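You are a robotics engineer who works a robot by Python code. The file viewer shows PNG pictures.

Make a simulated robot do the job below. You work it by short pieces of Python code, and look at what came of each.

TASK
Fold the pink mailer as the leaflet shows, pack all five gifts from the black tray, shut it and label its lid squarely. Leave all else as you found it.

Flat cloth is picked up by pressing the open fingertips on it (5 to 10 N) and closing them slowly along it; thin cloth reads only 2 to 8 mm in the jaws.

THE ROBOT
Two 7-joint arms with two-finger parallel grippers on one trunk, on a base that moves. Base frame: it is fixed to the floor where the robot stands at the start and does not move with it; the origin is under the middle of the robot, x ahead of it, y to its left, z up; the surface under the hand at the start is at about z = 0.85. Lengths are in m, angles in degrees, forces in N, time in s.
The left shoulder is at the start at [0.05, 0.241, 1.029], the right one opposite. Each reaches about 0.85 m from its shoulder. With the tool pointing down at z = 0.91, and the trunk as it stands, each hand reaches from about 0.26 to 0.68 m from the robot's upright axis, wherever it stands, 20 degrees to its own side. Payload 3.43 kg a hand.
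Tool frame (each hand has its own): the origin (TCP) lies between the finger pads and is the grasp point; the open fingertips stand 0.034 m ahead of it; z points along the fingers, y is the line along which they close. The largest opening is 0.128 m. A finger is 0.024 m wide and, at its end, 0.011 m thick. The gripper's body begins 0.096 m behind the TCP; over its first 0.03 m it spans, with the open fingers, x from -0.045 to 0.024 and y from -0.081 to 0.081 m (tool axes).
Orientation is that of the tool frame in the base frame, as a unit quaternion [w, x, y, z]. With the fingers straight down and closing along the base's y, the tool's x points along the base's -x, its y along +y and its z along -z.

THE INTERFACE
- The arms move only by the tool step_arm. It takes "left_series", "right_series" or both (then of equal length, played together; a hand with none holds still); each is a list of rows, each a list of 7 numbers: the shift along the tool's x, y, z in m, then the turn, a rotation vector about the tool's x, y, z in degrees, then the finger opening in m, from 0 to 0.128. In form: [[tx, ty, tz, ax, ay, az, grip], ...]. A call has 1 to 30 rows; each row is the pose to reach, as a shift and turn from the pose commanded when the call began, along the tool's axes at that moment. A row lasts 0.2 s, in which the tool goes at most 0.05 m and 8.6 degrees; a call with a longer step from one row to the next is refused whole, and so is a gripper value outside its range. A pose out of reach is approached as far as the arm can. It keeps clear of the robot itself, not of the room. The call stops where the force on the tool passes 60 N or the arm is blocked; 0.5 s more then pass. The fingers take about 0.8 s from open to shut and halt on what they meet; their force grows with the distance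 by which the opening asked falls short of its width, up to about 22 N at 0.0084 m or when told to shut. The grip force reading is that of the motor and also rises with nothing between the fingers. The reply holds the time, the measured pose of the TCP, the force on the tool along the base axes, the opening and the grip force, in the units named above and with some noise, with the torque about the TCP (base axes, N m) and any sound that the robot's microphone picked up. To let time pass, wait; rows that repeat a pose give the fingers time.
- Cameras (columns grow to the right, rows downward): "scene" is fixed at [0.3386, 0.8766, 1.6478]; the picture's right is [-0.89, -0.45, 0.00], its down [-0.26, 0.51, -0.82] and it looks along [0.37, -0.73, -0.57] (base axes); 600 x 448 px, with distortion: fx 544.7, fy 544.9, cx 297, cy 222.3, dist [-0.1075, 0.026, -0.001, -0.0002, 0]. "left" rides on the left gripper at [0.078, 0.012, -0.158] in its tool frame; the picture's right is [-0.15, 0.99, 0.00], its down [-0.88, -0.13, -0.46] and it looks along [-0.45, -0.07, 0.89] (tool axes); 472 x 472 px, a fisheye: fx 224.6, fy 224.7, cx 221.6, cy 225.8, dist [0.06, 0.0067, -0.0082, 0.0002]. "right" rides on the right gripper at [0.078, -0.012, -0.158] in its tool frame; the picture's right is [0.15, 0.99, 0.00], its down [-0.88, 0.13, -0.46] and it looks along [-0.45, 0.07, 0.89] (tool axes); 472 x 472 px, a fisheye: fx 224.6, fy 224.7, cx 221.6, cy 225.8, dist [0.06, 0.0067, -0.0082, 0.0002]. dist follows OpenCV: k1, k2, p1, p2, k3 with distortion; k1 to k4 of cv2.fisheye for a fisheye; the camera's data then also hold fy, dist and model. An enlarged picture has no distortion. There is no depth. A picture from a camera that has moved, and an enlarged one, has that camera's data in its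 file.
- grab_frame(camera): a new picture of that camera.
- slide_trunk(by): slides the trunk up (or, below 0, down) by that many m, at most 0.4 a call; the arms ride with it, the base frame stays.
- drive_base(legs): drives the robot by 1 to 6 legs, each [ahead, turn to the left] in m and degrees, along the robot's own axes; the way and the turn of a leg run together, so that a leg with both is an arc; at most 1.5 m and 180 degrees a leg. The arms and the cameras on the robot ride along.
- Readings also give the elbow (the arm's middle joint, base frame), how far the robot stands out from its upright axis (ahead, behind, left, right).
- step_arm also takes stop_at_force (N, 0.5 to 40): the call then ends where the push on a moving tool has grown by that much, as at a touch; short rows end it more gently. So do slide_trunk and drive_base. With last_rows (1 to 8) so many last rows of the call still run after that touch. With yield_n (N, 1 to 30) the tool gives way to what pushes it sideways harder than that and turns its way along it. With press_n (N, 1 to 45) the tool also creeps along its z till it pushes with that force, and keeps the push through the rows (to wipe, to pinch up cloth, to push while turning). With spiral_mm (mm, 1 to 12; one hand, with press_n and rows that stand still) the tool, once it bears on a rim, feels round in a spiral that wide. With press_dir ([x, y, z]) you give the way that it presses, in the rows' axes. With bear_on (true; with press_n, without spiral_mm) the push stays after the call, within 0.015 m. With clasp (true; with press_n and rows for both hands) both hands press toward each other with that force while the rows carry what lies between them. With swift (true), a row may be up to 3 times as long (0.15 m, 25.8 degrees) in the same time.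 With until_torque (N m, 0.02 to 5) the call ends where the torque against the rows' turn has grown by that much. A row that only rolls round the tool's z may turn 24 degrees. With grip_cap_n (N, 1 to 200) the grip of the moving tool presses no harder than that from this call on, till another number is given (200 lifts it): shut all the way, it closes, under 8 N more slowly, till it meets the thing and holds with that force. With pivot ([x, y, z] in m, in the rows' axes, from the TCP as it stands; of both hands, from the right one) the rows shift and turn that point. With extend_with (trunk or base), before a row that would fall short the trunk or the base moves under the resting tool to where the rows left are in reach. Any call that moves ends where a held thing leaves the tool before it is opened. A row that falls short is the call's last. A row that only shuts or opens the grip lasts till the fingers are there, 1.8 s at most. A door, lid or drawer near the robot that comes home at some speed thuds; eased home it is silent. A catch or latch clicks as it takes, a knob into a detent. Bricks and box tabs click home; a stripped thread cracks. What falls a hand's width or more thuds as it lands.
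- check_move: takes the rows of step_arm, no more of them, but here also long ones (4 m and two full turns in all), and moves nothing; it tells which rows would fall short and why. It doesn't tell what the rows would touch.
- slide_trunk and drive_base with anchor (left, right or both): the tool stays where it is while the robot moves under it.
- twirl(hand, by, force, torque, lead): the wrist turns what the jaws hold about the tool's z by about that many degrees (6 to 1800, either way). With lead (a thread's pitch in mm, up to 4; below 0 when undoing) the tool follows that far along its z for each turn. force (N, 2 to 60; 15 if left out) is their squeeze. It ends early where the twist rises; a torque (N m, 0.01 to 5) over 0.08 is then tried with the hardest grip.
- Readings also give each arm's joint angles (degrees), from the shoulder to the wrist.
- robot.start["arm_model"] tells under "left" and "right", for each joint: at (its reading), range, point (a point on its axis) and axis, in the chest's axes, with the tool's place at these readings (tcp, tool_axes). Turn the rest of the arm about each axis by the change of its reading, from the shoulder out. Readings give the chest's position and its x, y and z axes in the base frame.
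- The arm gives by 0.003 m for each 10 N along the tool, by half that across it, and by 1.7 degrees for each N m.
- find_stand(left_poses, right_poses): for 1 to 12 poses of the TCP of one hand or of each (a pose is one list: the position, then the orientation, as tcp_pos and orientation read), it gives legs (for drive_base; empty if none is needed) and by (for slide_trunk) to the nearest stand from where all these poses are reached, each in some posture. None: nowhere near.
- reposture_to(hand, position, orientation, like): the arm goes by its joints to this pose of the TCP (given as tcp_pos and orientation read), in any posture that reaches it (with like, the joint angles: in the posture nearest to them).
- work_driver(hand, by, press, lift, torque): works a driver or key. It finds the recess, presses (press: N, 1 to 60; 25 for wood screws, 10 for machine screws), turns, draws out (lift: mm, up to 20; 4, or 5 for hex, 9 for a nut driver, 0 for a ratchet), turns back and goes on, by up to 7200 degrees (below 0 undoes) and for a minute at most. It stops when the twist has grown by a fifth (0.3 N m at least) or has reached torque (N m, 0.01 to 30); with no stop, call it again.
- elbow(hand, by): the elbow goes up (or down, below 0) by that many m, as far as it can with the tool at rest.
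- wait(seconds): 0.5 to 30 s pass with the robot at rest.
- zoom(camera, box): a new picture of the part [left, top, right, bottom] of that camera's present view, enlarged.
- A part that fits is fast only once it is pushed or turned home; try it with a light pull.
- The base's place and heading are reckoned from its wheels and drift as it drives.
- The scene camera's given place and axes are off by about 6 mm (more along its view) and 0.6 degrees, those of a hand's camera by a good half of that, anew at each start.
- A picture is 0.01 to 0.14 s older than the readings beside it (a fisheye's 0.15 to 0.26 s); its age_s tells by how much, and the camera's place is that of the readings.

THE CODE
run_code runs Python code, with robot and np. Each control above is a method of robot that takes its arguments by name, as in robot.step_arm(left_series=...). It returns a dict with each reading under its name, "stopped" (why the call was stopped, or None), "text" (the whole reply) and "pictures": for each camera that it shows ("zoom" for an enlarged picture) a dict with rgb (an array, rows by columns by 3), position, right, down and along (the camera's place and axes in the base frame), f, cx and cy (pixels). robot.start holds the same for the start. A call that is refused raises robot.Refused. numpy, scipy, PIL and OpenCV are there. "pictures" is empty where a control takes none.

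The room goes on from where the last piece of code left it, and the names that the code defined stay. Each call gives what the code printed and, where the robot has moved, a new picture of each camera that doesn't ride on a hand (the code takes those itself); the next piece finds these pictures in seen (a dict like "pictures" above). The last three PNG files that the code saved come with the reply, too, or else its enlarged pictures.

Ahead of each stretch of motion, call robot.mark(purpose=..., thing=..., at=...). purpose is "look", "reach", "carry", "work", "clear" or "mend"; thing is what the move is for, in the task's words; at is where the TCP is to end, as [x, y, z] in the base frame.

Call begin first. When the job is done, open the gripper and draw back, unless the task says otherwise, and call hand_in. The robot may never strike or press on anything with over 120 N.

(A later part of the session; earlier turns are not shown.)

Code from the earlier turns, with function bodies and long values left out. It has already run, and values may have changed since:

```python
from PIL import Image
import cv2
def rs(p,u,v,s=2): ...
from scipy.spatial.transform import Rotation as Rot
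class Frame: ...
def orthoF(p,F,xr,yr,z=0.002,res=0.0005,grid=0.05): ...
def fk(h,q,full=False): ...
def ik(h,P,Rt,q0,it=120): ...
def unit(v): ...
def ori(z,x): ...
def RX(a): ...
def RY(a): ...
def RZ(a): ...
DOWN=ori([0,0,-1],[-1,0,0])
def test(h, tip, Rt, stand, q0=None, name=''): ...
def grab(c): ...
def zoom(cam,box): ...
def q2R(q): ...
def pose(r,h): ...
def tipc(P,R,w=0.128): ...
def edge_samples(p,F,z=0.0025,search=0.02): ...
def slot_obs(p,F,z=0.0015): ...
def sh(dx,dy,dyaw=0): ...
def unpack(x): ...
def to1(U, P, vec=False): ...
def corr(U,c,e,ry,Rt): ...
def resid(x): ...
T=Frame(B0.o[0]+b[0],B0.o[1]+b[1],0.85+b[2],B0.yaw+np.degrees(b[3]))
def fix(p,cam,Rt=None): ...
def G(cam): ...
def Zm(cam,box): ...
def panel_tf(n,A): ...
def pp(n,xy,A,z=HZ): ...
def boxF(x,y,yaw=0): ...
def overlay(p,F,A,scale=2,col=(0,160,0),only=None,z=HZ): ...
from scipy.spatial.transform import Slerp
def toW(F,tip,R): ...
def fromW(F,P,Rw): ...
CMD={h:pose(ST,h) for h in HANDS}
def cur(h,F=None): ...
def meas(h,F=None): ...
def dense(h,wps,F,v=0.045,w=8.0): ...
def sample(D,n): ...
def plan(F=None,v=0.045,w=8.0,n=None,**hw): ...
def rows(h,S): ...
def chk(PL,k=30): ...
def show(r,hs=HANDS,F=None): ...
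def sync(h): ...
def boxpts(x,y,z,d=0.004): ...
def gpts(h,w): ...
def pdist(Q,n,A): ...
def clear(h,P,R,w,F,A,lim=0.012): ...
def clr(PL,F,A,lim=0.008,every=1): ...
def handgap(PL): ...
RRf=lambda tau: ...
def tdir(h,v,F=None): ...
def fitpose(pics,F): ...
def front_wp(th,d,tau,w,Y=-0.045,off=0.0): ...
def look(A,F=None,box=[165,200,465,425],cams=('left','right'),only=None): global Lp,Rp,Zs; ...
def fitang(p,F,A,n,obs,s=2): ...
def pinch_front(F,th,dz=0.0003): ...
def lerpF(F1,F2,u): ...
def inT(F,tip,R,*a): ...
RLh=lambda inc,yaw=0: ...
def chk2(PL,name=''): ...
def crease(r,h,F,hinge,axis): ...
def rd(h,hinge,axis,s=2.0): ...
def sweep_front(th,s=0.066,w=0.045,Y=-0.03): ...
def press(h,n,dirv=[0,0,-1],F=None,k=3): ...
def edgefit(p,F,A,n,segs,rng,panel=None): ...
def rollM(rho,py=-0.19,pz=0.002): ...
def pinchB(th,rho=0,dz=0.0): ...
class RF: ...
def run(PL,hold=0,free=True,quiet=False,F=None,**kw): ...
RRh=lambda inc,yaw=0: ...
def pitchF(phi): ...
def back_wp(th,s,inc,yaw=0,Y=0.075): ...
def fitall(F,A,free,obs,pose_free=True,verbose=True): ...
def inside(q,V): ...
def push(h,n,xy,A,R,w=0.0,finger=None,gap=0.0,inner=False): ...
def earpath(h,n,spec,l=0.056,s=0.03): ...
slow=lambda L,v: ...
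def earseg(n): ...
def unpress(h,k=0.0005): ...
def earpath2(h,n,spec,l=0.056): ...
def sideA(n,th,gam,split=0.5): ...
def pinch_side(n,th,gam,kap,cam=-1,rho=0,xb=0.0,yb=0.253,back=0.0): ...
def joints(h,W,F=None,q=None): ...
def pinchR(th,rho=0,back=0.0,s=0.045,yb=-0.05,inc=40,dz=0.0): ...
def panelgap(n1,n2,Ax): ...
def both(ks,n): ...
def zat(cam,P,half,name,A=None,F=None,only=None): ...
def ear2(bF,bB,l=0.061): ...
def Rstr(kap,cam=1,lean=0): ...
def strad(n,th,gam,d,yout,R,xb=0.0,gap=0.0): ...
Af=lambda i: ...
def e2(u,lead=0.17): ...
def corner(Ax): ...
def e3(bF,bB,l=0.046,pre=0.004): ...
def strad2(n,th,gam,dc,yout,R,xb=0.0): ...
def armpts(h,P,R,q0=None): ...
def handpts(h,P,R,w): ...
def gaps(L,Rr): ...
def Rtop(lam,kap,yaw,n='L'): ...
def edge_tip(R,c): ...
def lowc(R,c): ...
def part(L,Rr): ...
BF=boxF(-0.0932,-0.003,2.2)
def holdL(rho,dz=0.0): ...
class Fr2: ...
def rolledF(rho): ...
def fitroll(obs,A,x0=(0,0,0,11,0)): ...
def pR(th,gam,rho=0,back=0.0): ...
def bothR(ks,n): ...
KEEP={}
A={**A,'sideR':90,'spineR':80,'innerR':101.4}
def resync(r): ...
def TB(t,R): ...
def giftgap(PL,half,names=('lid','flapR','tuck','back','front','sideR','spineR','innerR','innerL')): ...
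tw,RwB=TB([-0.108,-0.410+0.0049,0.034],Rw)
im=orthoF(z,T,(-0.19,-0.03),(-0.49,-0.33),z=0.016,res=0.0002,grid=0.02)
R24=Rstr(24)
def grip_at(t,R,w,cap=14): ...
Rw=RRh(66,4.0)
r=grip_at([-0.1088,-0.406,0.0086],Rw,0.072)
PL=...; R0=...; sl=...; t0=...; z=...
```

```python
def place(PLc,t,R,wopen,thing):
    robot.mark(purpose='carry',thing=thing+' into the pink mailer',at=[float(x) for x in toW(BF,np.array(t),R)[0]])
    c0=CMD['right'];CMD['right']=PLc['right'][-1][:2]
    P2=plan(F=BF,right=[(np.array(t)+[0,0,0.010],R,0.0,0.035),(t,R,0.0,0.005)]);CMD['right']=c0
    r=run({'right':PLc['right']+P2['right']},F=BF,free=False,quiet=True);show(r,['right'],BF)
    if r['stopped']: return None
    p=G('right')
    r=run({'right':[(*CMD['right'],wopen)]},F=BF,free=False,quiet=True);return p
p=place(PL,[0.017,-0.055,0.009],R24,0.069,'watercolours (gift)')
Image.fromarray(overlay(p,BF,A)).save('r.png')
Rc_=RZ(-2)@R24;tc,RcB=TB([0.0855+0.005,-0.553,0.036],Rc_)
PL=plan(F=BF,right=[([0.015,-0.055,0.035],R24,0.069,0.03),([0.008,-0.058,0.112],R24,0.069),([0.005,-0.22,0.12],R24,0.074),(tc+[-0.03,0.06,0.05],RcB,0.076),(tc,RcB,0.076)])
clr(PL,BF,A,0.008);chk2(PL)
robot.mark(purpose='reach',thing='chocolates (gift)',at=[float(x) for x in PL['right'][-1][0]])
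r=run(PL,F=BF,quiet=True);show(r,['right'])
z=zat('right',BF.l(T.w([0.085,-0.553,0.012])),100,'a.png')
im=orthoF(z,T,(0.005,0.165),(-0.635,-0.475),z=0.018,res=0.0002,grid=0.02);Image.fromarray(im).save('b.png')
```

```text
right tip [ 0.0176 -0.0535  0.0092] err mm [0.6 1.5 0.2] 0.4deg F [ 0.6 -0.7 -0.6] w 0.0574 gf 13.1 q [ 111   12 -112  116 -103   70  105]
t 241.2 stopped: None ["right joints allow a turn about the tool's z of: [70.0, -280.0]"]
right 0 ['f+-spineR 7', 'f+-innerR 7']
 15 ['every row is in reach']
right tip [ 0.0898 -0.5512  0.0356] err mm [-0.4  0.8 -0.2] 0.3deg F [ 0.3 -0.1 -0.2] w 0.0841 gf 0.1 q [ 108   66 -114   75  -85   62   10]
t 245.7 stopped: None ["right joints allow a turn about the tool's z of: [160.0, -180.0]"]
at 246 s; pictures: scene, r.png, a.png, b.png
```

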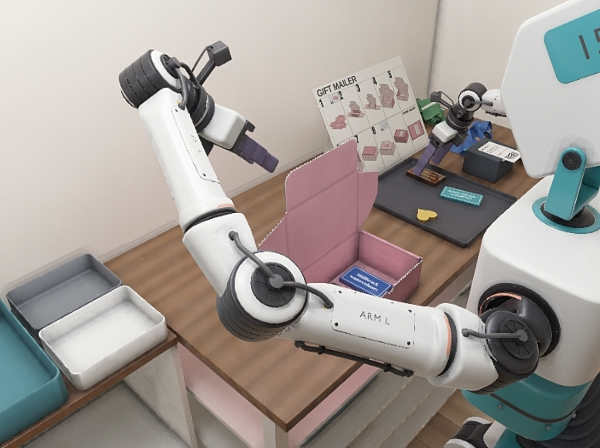

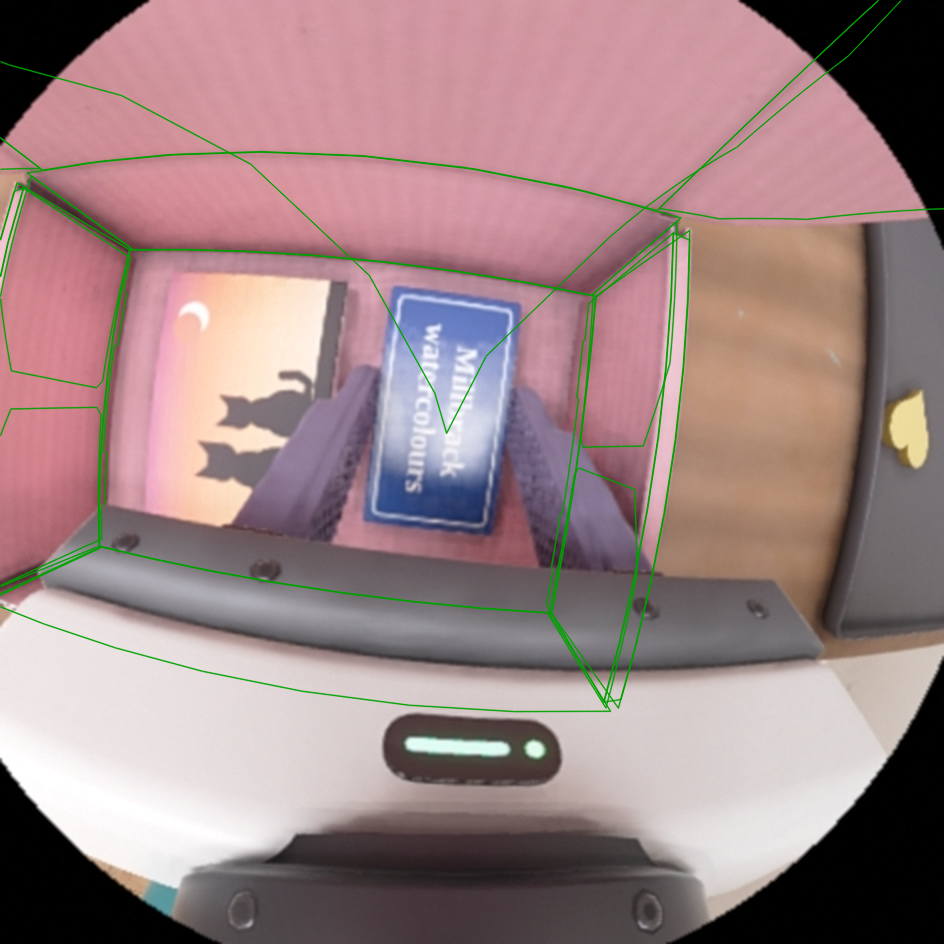

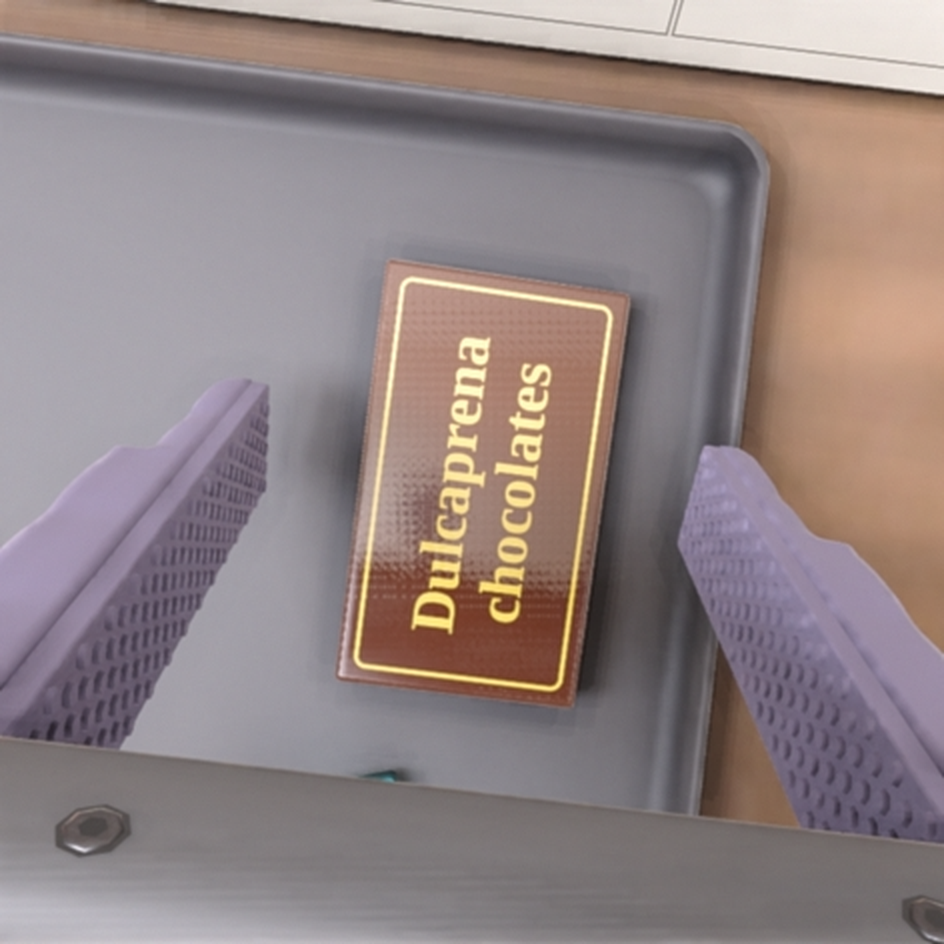

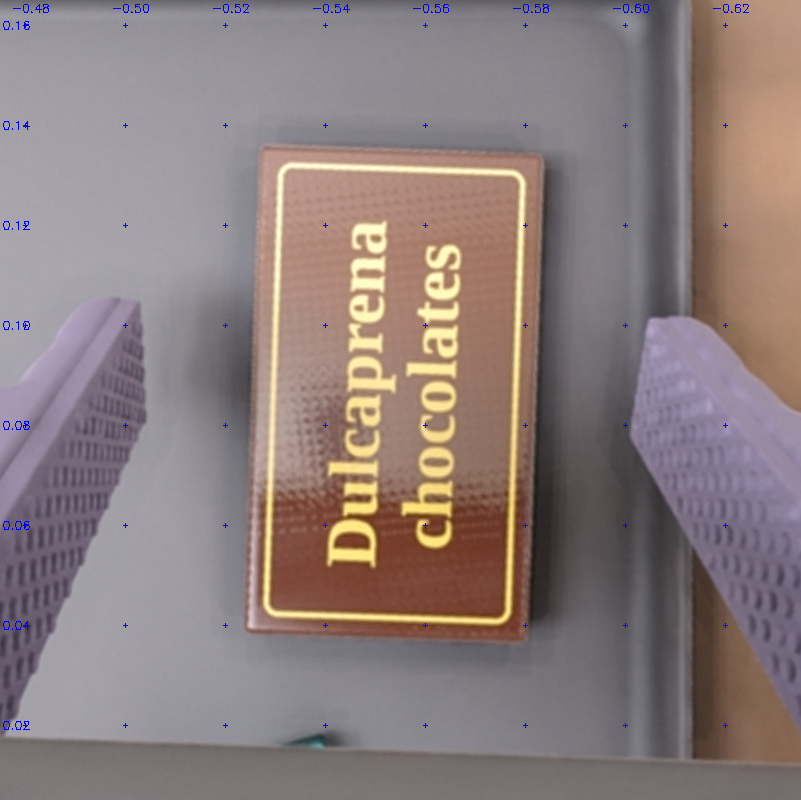

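```python
def grip_at(t,R,w,cap=11,z0=0.03):
    t=np.array(t,float);S=[(*toW(T,np.r_[t[:2],z],R),w) for z in (z0+0.002,z0-0.004,t[2]+0.008,t[2])]
    r=run({'right':S},F=T,free=False,quiet=True);w0=r['right_width']
    r=run({'right':[(*CMD['right'],0.0)]},F=T,free=False,quiet=True,grip_cap_n=cap);print('open',w0);show(r,['right']);return r
r=grip_at([0.0863+0.005,-0.5530,0.0086],RZ(-1.8)@R24,0.067)
if 0.045<r['right_width']<0.062:
    t0,R0=cur('right',BF)
    PL=plan(F=BF,right=[(t0+[0,0,0.012],R0,0.0,0.012),(t0+[-0.04,0.05,0.075],R0,0.0),([0.008,-0.25,0.12],R24,0.0),([0.01,-0.04,0.118],R24,0.0),([0.015,0.04,0.095],R24,0.0)])
    PLc={'right':[(P,R,0.057) for P,R,g in PL['right']]};clr(PLc,BF,A,0.012);handgap(PLc);chk2(PL)
    p=place(PL,[0.016,0.04,0.0186],R24,0.071,'chocolates (gift)')
    Image.fromarray(overlay(p,BF,A,only=['base','innerL','innerR','back'])).save('r.png')
```

```text
open 0.0671
right tip [ 0.0906 -0.5548  0.0089] err mm [-0.7 -1.8  0.3] 0.1deg F [0.4 0.3 0.1] w 0.0574 gf 10.7 q [ 104   66 -114   75  -86   57   10]
t 248.0 stopped: None ["right joints allow a turn about the tool's z of: [160.0, -180.0]"]
hand gap mm [662 631 600 560 520 482 444 407 373 335 294 255 218 178 137  98]
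 16 ['every row is in reach']
right tip [0.0161 0.0405 0.0203] err mm [0.1 0.5 1.7] 0.2deg F [-1.1  0.   0.8] w 0.0574 gf 9.9 q [ 112   -5 -109  101  -96   71  105]
t 252.4 stopped: None ["right joints allow a turn about the tool's z of: [70.0, -270.0]"]
at 253 s; pictures: scene, r.png
```

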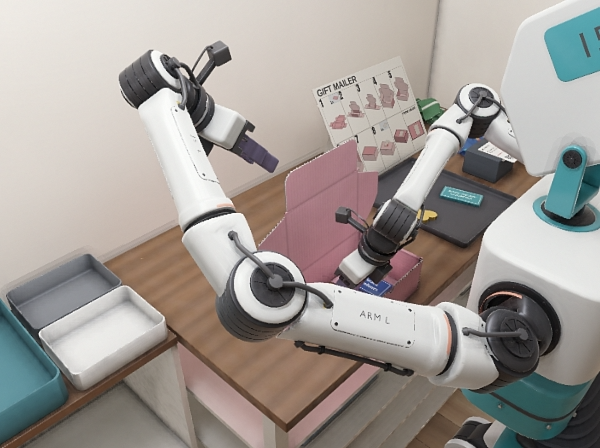

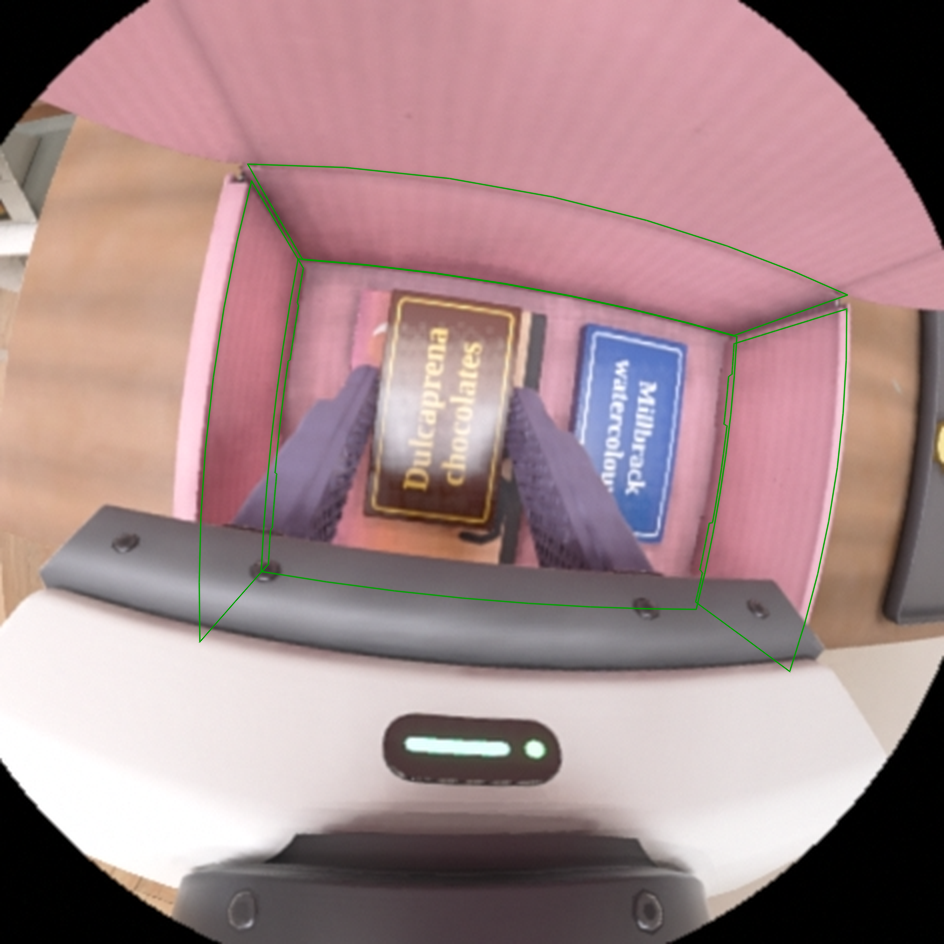

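```python
Rc_=RZ(16)@R24;cc=np.array([-0.0455,-0.528])+0.005*np.array([np.cos(np.radians(16)),np.sin(np.radians(16))])
tc,RcB=TB([*cc,0.034],Rc_)
PL=plan(F=BF,right=[([0.014,0.04,0.045],R24,0.071,0.03),([0.008,0.0,0.112],R24,0.071),([0.005,-0.22,0.12],R24,0.071),(tc+[0.0,0.06,0.05],RcB,0.071),(tc,RcB,0.071)])
clr(PL,BF,A,0.008);chk2(PL)
robot.mark(purpose='reach',thing='coupons (gift)',at=[float(x) for x in PL['right'][-1][0]])
r=run(PL,F=BF,quiet=True);show(r,['right'])
z=zat('right',BF.l(T.w([-0.045,-0.528,0.012])),100,'a.png')
im=orthoF(z,T,(-0.125,0.035),(-0.61,-0.45),z=0.012,res=0.0002,grid=0.02);Image.fromarray(im).save('b.png')
KEEP['lab2']=zat('right',BF.l(T.w([-0.05,-0.75,0.07])),60,'c.png')
```

```text
15 ['every row is in reach']
right tip [-0.0414 -0.5264  0.0344] err mm [-0.2  0.1  0.2] 0.2deg F [0.3 0.8 0.1] w 0.0717 gf 0.1 q [ 112   92 -110  104  -88   68   -4]
t 257.2 stopped: None ["right joints allow a turn about the tool's z of: [170.0, -160.0]"]
at 257 s; pictures: scene, a.png, b.png, c.png
```

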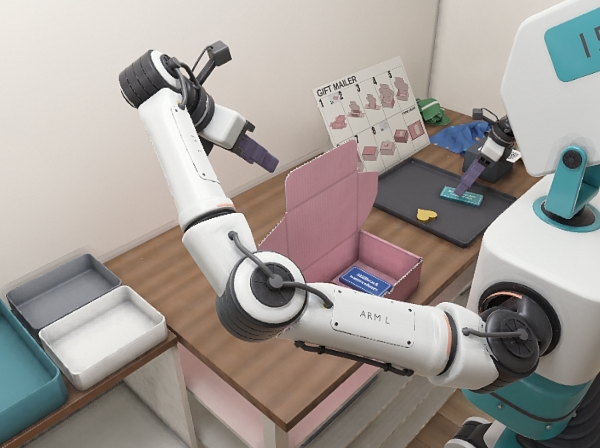

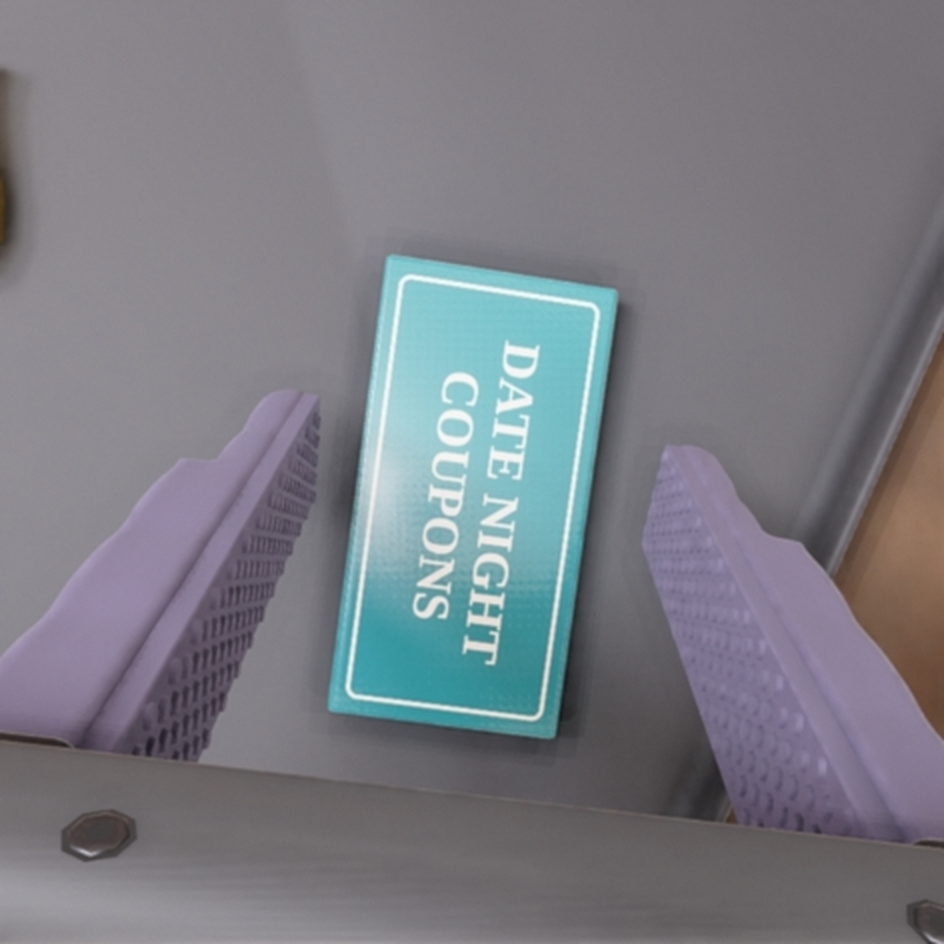

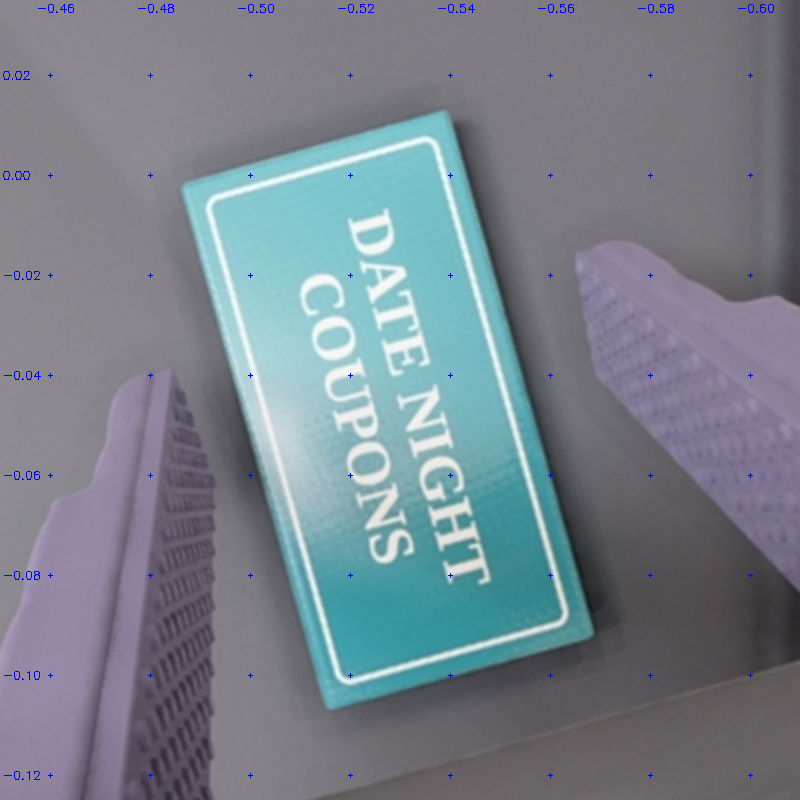

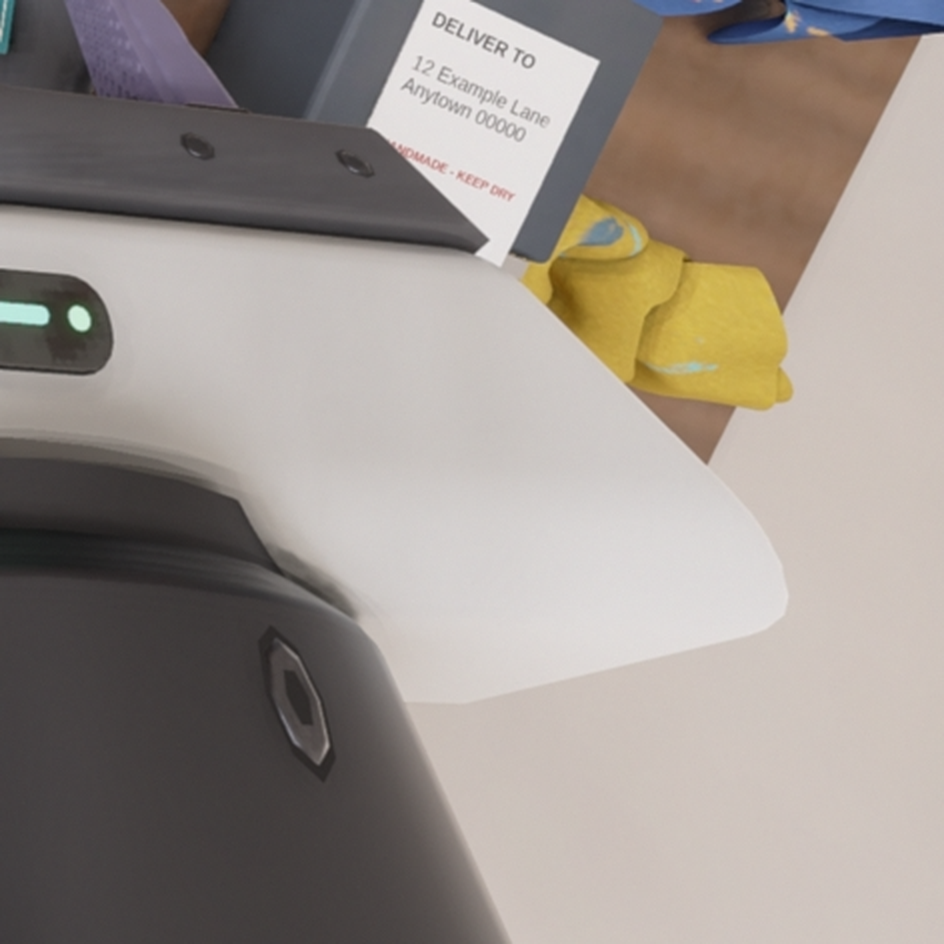

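```python
cc=np.array([-0.047,-0.5274])+0.006*np.array([np.cos(np.radians(16)),np.sin(np.radians(16))])
def place2(PLc,t,zhi,R,wopen,thing):
    robot.mark(purpose='carry',thing=thing+' into the pink mailer',at=[float(x) for x in toW(BF,np.array(t),R)[0]])
    c0=CMD['right'];CMD['right']=PLc['right'][-1][:2]
    P2=plan(F=BF,right=[([t[0],t[1],zhi],R,0.0,0.03)]);CMD['right']=c0
    r=run({'right':PLc['right']+P2['right']},F=BF,free=False,quiet=True)
    if r['stopped']: show(r);return None
    r=run(plan(F=BF,right=[(t,R,0.0,0.003)]),F=BF,free=False,quiet=True,stop_at_force=2.5);show(r,['right'],BF)
    p=G('right')
    r=run({'right':[(*CMD['right'],wopen)]},F=BF,free=False,quiet=True);return p
r=grip_at([*cc,0.0084],RZ(15.7)@R24,0.071)
if 0.045<r['right_width']<0.062:
    t0,R0=cur('right',BF)
    PL=plan(F=BF,right=[(t0+[0,0,0.012],R0,0.0,0.012),(t0+[-0.005,0.05,0.075],R0,0.0),([0.008,-0.25,0.12],R24,0.0),([0.012,-0.10,0.118],R24,0.0),([0.017,-0.055,0.10],R24,0.0,0.035)])
    PLc={'right':[(P,R,0.057) for P,R,g in PL['right']]};clr(PLc,BF,A,0.012);chk2(PL)
    p=place2(PL,[0.017,-0.054,0.019],0.029,R24,0.068,'coupons (gift)')
    Image.fromarray(overlay(p,BF,A,only=['base','innerL','innerR','back'])).save('r.png')
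```

```text
open 0.0717
right tip [-0.0406 -0.5246  0.0078] err mm [ 0.6  1.1 -0.6] 0.2deg F [0.3 0.8 0. ] w 0.0553 gf 9.9 q [ 109   92 -112  104  -90   64   -3]
t 260.0 stopped: None ["right joints allow a turn about the tool's z of: [170.0, -160.0]"]
 13 ['every row is in reach']
right tip [ 0.0169 -0.0553  0.021 ] err mm [-0.1 -1.3  2. ] 0.4deg F [0.  0.7 1.1] w 0.0553 gf 10.7 q [ 108   14 -107  117 -104   75  103]
t 264.8 stopped: None ["right joints allow a turn about the tool's z of: [70.0, -270.0]"]
at 266 s; pictures: scene, r.png
```

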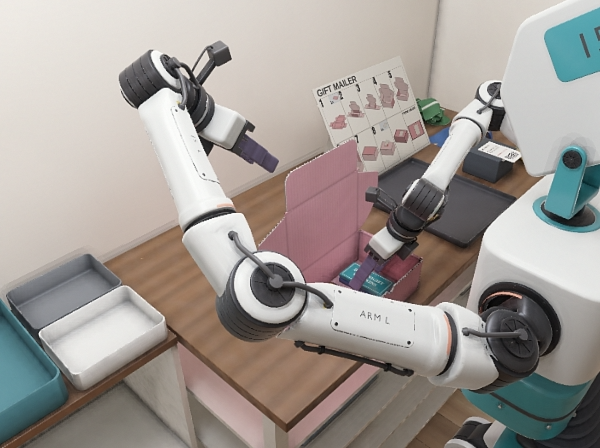

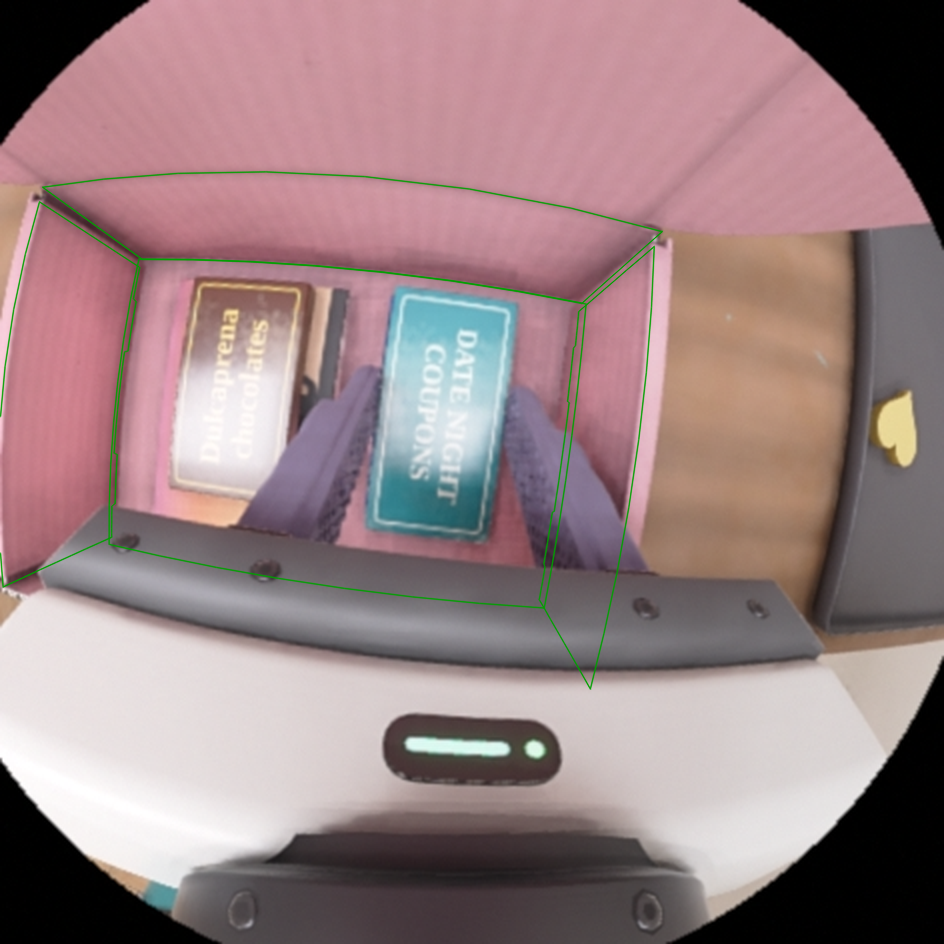

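```python
Rh=RRh(90,30);tc,RcB=TB([-0.0267,-0.3805,0.03],Rh)
Ra=RZ(45)@Rstr(12);sl=Slerp([0,1],Rot.from_matrix([Ra,RcB]))
PL=plan(F=BF,right=[([0.014,-0.055,0.05],R24,0.068,0.03),([0.005,-0.06,0.112],R24,0.068),([-0.015,-0.2,0.125],Ra,0.068),(tc+[-0.015,0.04,0.06],sl(0.75).as_matrix(),0.068),(tc,RcB,0.068)])
clr(PL,BF,A,0.008);chk2(PL)
```

```text
18 ['every row is in reach']
at 266 s; pictures: scene
```

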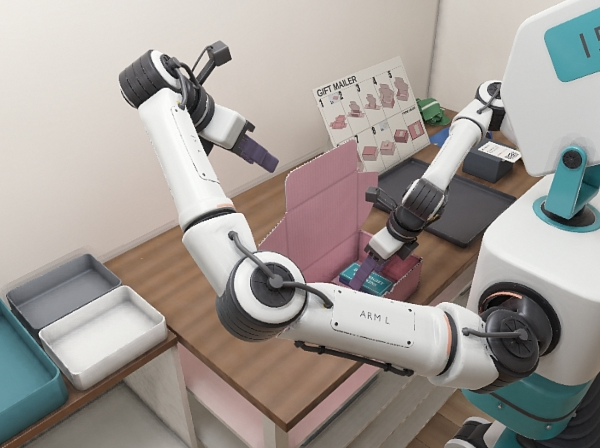

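```python
robot.mark(purpose='reach',thing='heart (gift)',at=[float(x) for x in PL['right'][-1][0]])
r=run(PL,F=BF,quiet=True);show(r,['right'])
z=zat('right',BF.l(T.w([-0.027,-0.378,0.012])),80,'a.png')
im=orthoF(z,T,(-0.09,0.04),(-0.445,-0.315),z=0.012,res=0.00016,grid=0.02)
t,R=meas('right',T)
for s in (1,-1):
    V=np.array([t+R@[a,s*(0.034+b),0] for a,b in ((-.012,0),(.012,0),(.012,.011),(-.012,.011))]);cv2.polylines(im,[np.round(np.c_[(-0.315-V[:,1])/0.00016,(0.04-V[:,0])/0.00016]).astype(np.int32)],True,(0,200,0),1)
Image.fromarray(im).save('b.png')
```

```text
right tip [-0.0275 -0.3805  0.0295] err mm [-0.5  0.  -0.2] 0.5deg F [ 1.4 -0.3 -0.7] w 0.068 gf 0.0 q [ 99  58 -97  95 -85  91 -84]
t 270.1 stopped: None ["right joints allow a turn about the tool's z of: [250.0, -80.0]"]
at 270 s; pictures: scene, a.png, b.png
```

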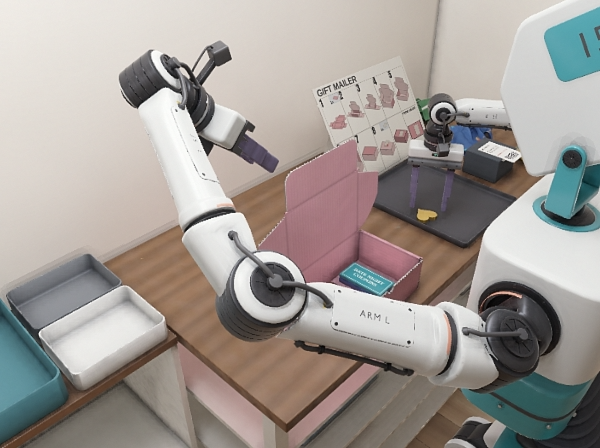

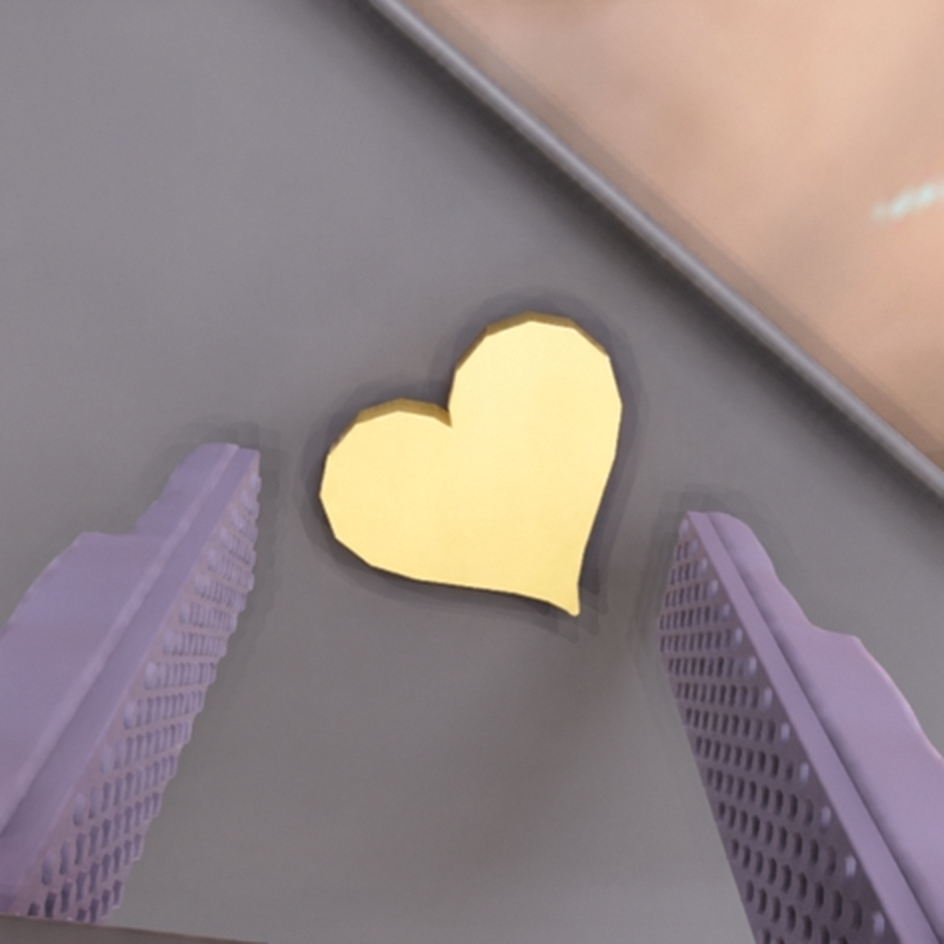

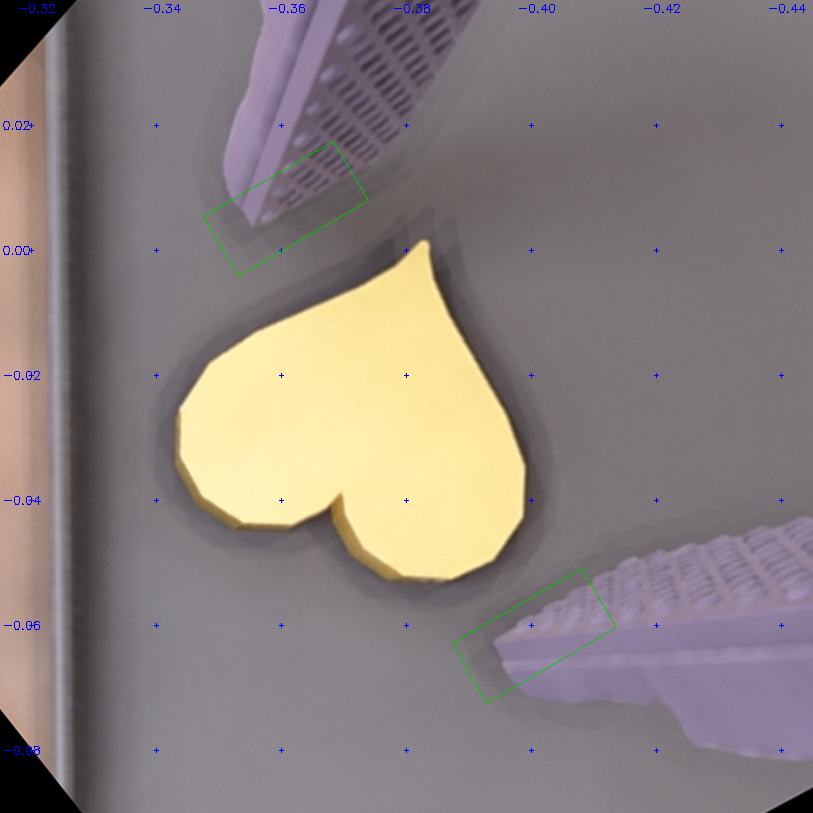

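```python
r=grip_at([-0.029,-0.378,0.0037],RRh(90,29),0.068,z0=0.024)
if 0.04<r['right_width']<0.058:
    t0,R0=cur('right',BF);Rv=RRh(90,0)
    PL=plan(F=BF,right=[(t0+[0,0,0.012],R0,0.0,0.012),(t0+[-0.03,0.03,0.085],RRh(90,15),0.0),([-0.018,-0.23,0.118],Rv,0.0),([-0.014,-0.10,0.115],Rv,0.0),([-0.007,-0.052,0.098],Rv,0.0,0.035)])
    PLc={'right':[(P,R,0.052) for P,R,g in PL['right']]};clr(PLc,BF,A,0.010);chk2(PL)
    print(clear('right',*toW(BF,np.array([-0.006,-0.052,0.026]),Rv),0.066,BF,A,0.012))
    p=place2(PL,[-0.006,-0.052,0.023],0.034,Rv,0.066,'heart (gift)')
    Image.fromarray(overlay(p,BF,A,only=['base','innerL','innerR','back'])).save('r.png')
```

```text
open 0.068
right tip [-0.029 -0.379  0.004] err mm [-0.  -1.   0.3] 0.2deg F [ 0.9 -0.6  0.1] w 0.0491 gf 10.4 q [ 96  59 -98  97 -87  87 -82]
t 272.8 stopped: None ["right joints allow a turn about the tool's z of: [250.0, -90.0]"]
 11 ['every row is in reach']
[]
right tip [-0.0053 -0.0528  0.0245] err mm [ 0.7 -0.8  1.5] 0.2deg F [-0.4 -0.6  1.3] w 0.0491 gf 10.3 q [102  14 -99  99 -79  82 -10]
t 277.2 stopped: None ["right joints allow a turn about the tool's z of: [220.0, -160.0]"]
at 278 s; pictures: scene, r.png
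```

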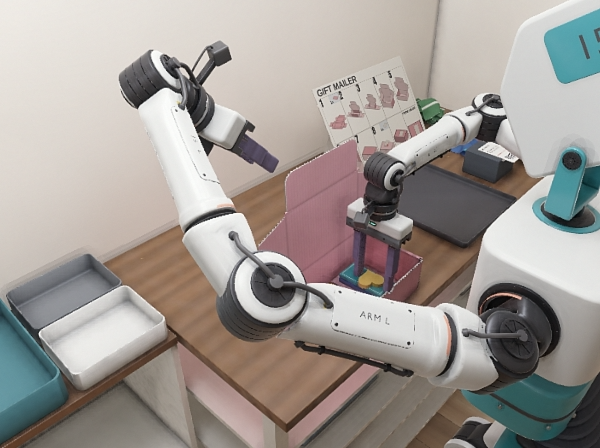

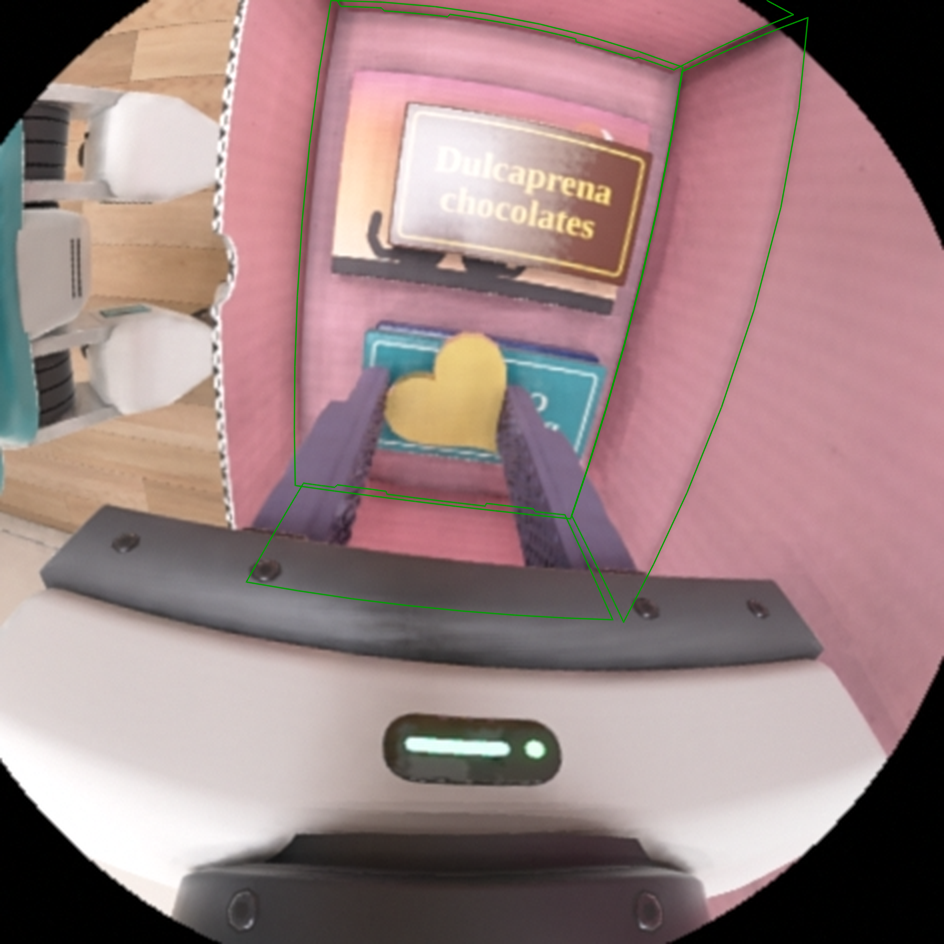

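```python
Lp=G('left');z1=zat('left',[0.09,0.06,0.24],95,'a.png',A)
Zs=Zm('scene',[235,125,435,325]);Image.fromarray(overlay(Zs,BF,A)).save('s.png')
def pinch_flap(n,phi,lam,bk=87,alpha=62,s_=0.088,u=0.034,back=0.0):
    s=1 if n=='L' else -1;Ax={'back':bk,'lid':lam,'flap'+n:phi};Rp_,t=panel_tf('flap'+n,Ax);a=np.radians(alpha)
    R=Rp_@ori([-np.sin(a),-s*np.cos(a),0],[1,0,0]);return pp('flap'+n,[0.1615+s_,s*(0.11+u)],Ax)[0]-back*R[:,2],R
def pinch_tuck(phi,bk=87,lam=0,back=0.0):
    Ax={'back':bk,'lid':lam,'tuck':phi};Rp_,t=panel_tf('tuck',Ax)
    R=Rp_@ori([-1,-1,0],[1,0,0]);return pp('tuck',[0.3135+0.028,0.062],Ax)[0]-back*R[:,2],R
print(A);joints('left',[pinch_tuck(x) for x in (0,30,60,90,110,50)])
for x in (0,60,110): print(x,pinch_tuck(x)[0],[o for o in clear('left',*toW(BF,*pinch_tuck(x)),0.0025,BF,{**A,'tuck':x},0.02) if 'tuck' not in o])
```

```text
{'front': np.float64(88.0637916172582), 'back': np.float64(86.70942750284597), 'lid': 0, 'earFR': 90, 'earBR': 90, 'earFL': 90, 'earBL': 90, 'sideL': 90, 'spineL': 80, 'innerL': 101.4, 'sideR': 90, 'spineR': 80, 'innerR': 101.4}
  q [107  46 -82  80 -46  83 -45] err 0.000 0.0 elbow [-0.24  0.4   0.34] wrist [0.   0.25 0.45]
  q [100  61 -71 110 -66  64 -46] err 0.000 0.0 elbow [-0.29  0.45  0.3 ] wrist [-0.11  0.25  0.43]
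  q [ 85  75 -65 133 -95  40 -46] err 0.000 0.0 elbow [-0.35  0.49  0.27] wrist [-0.19  0.25  0.35]
  q [  11   45   -2  143 -123   43  -80] err 0.000 0.0 elbow [-0.39  0.41  0.06] wrist [-0.23  0.24  0.25]
  q [  -1   46   -7  138 -115   15 -114] err 0.000 0.0 elbow [-0.44  0.41  0.05] wrist [-0.22  0.25  0.17]
  q [ 66  62 -36 127 -90  62 -46] err 0.000 0.0 elbow [-0.3   0.46  0.22] wrist [-0.17  0.25  0.38]
0 [0.0932 0.062  0.2629] ['f+-lid 18', 'f--lid 18']
60 [0.0683 0.062  0.2502] ['f+-lid 19', 'f--lid 19']
110 [0.065  0.062  0.2267] ['f+-lid 14', 'f--lid 19']
at 278 s; pictures: a.png, s.png
```

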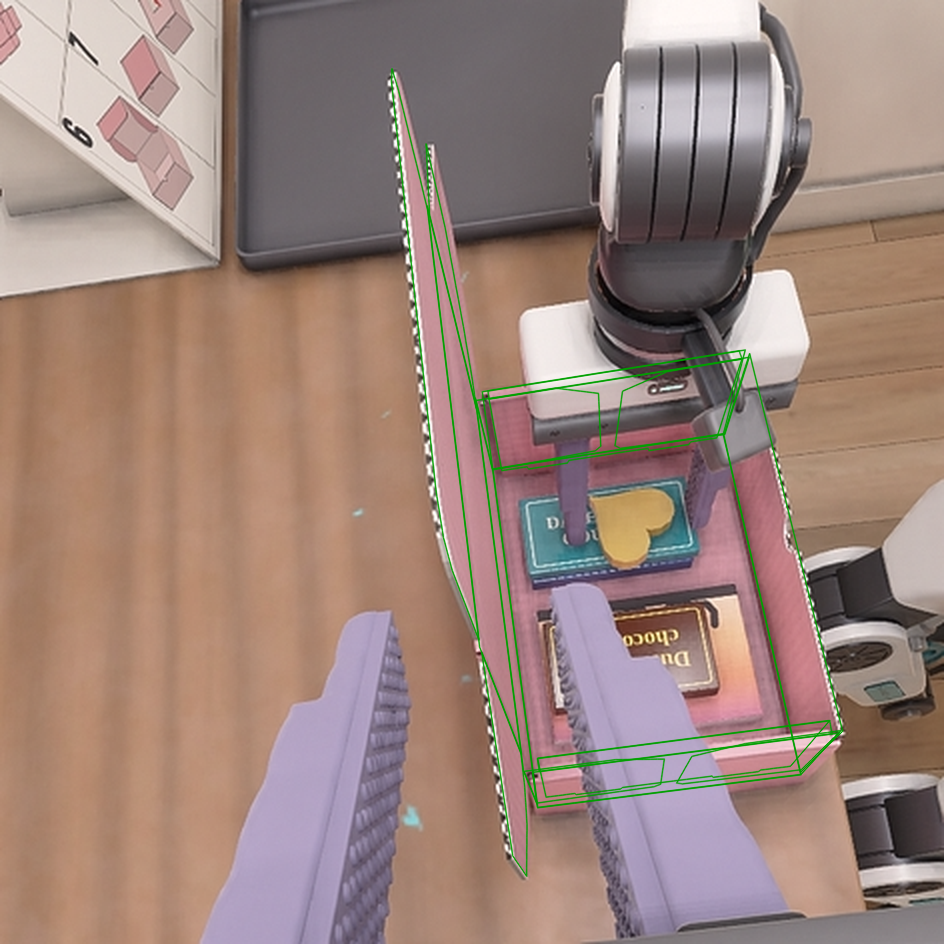

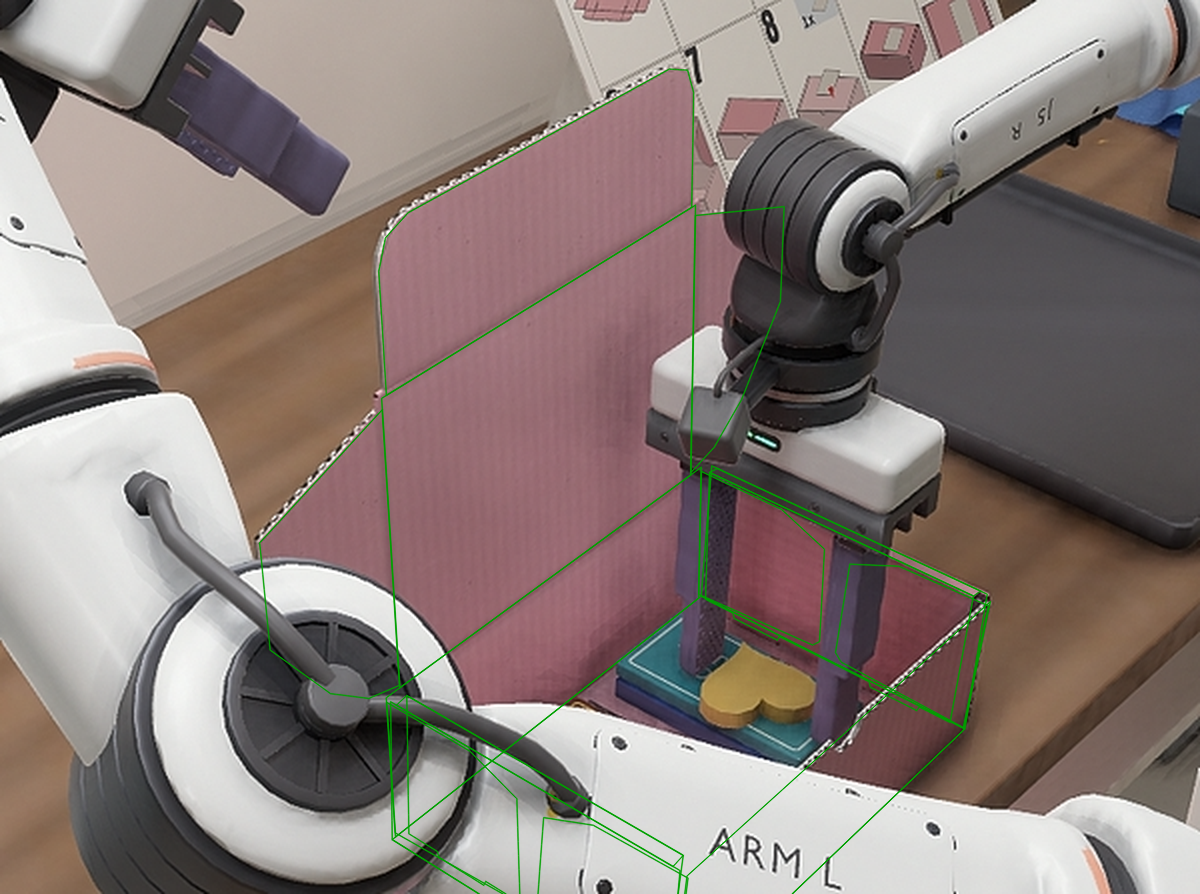

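```python
KEEP['labs']=Zm('scene',[458,128,534,185]);z=KEEP['labs'];Image.fromarray(z['rgb']).resize((z['rgb'].shape[1]*2,z['rgb'].shape[0]*2),Image.LANCZOS).save('s.png')
z=KEEP['lab1'];Image.fromarray(z['rgb']).resize((944,944),Image.LANCZOS).save('a.png')
KEEP['labl']=zat('left',BF.l(T.w([-0.05,-0.75,0.07])),22,'b.png')
```

```text
at 278 s; pictures: s.png, a.png, b.png
```

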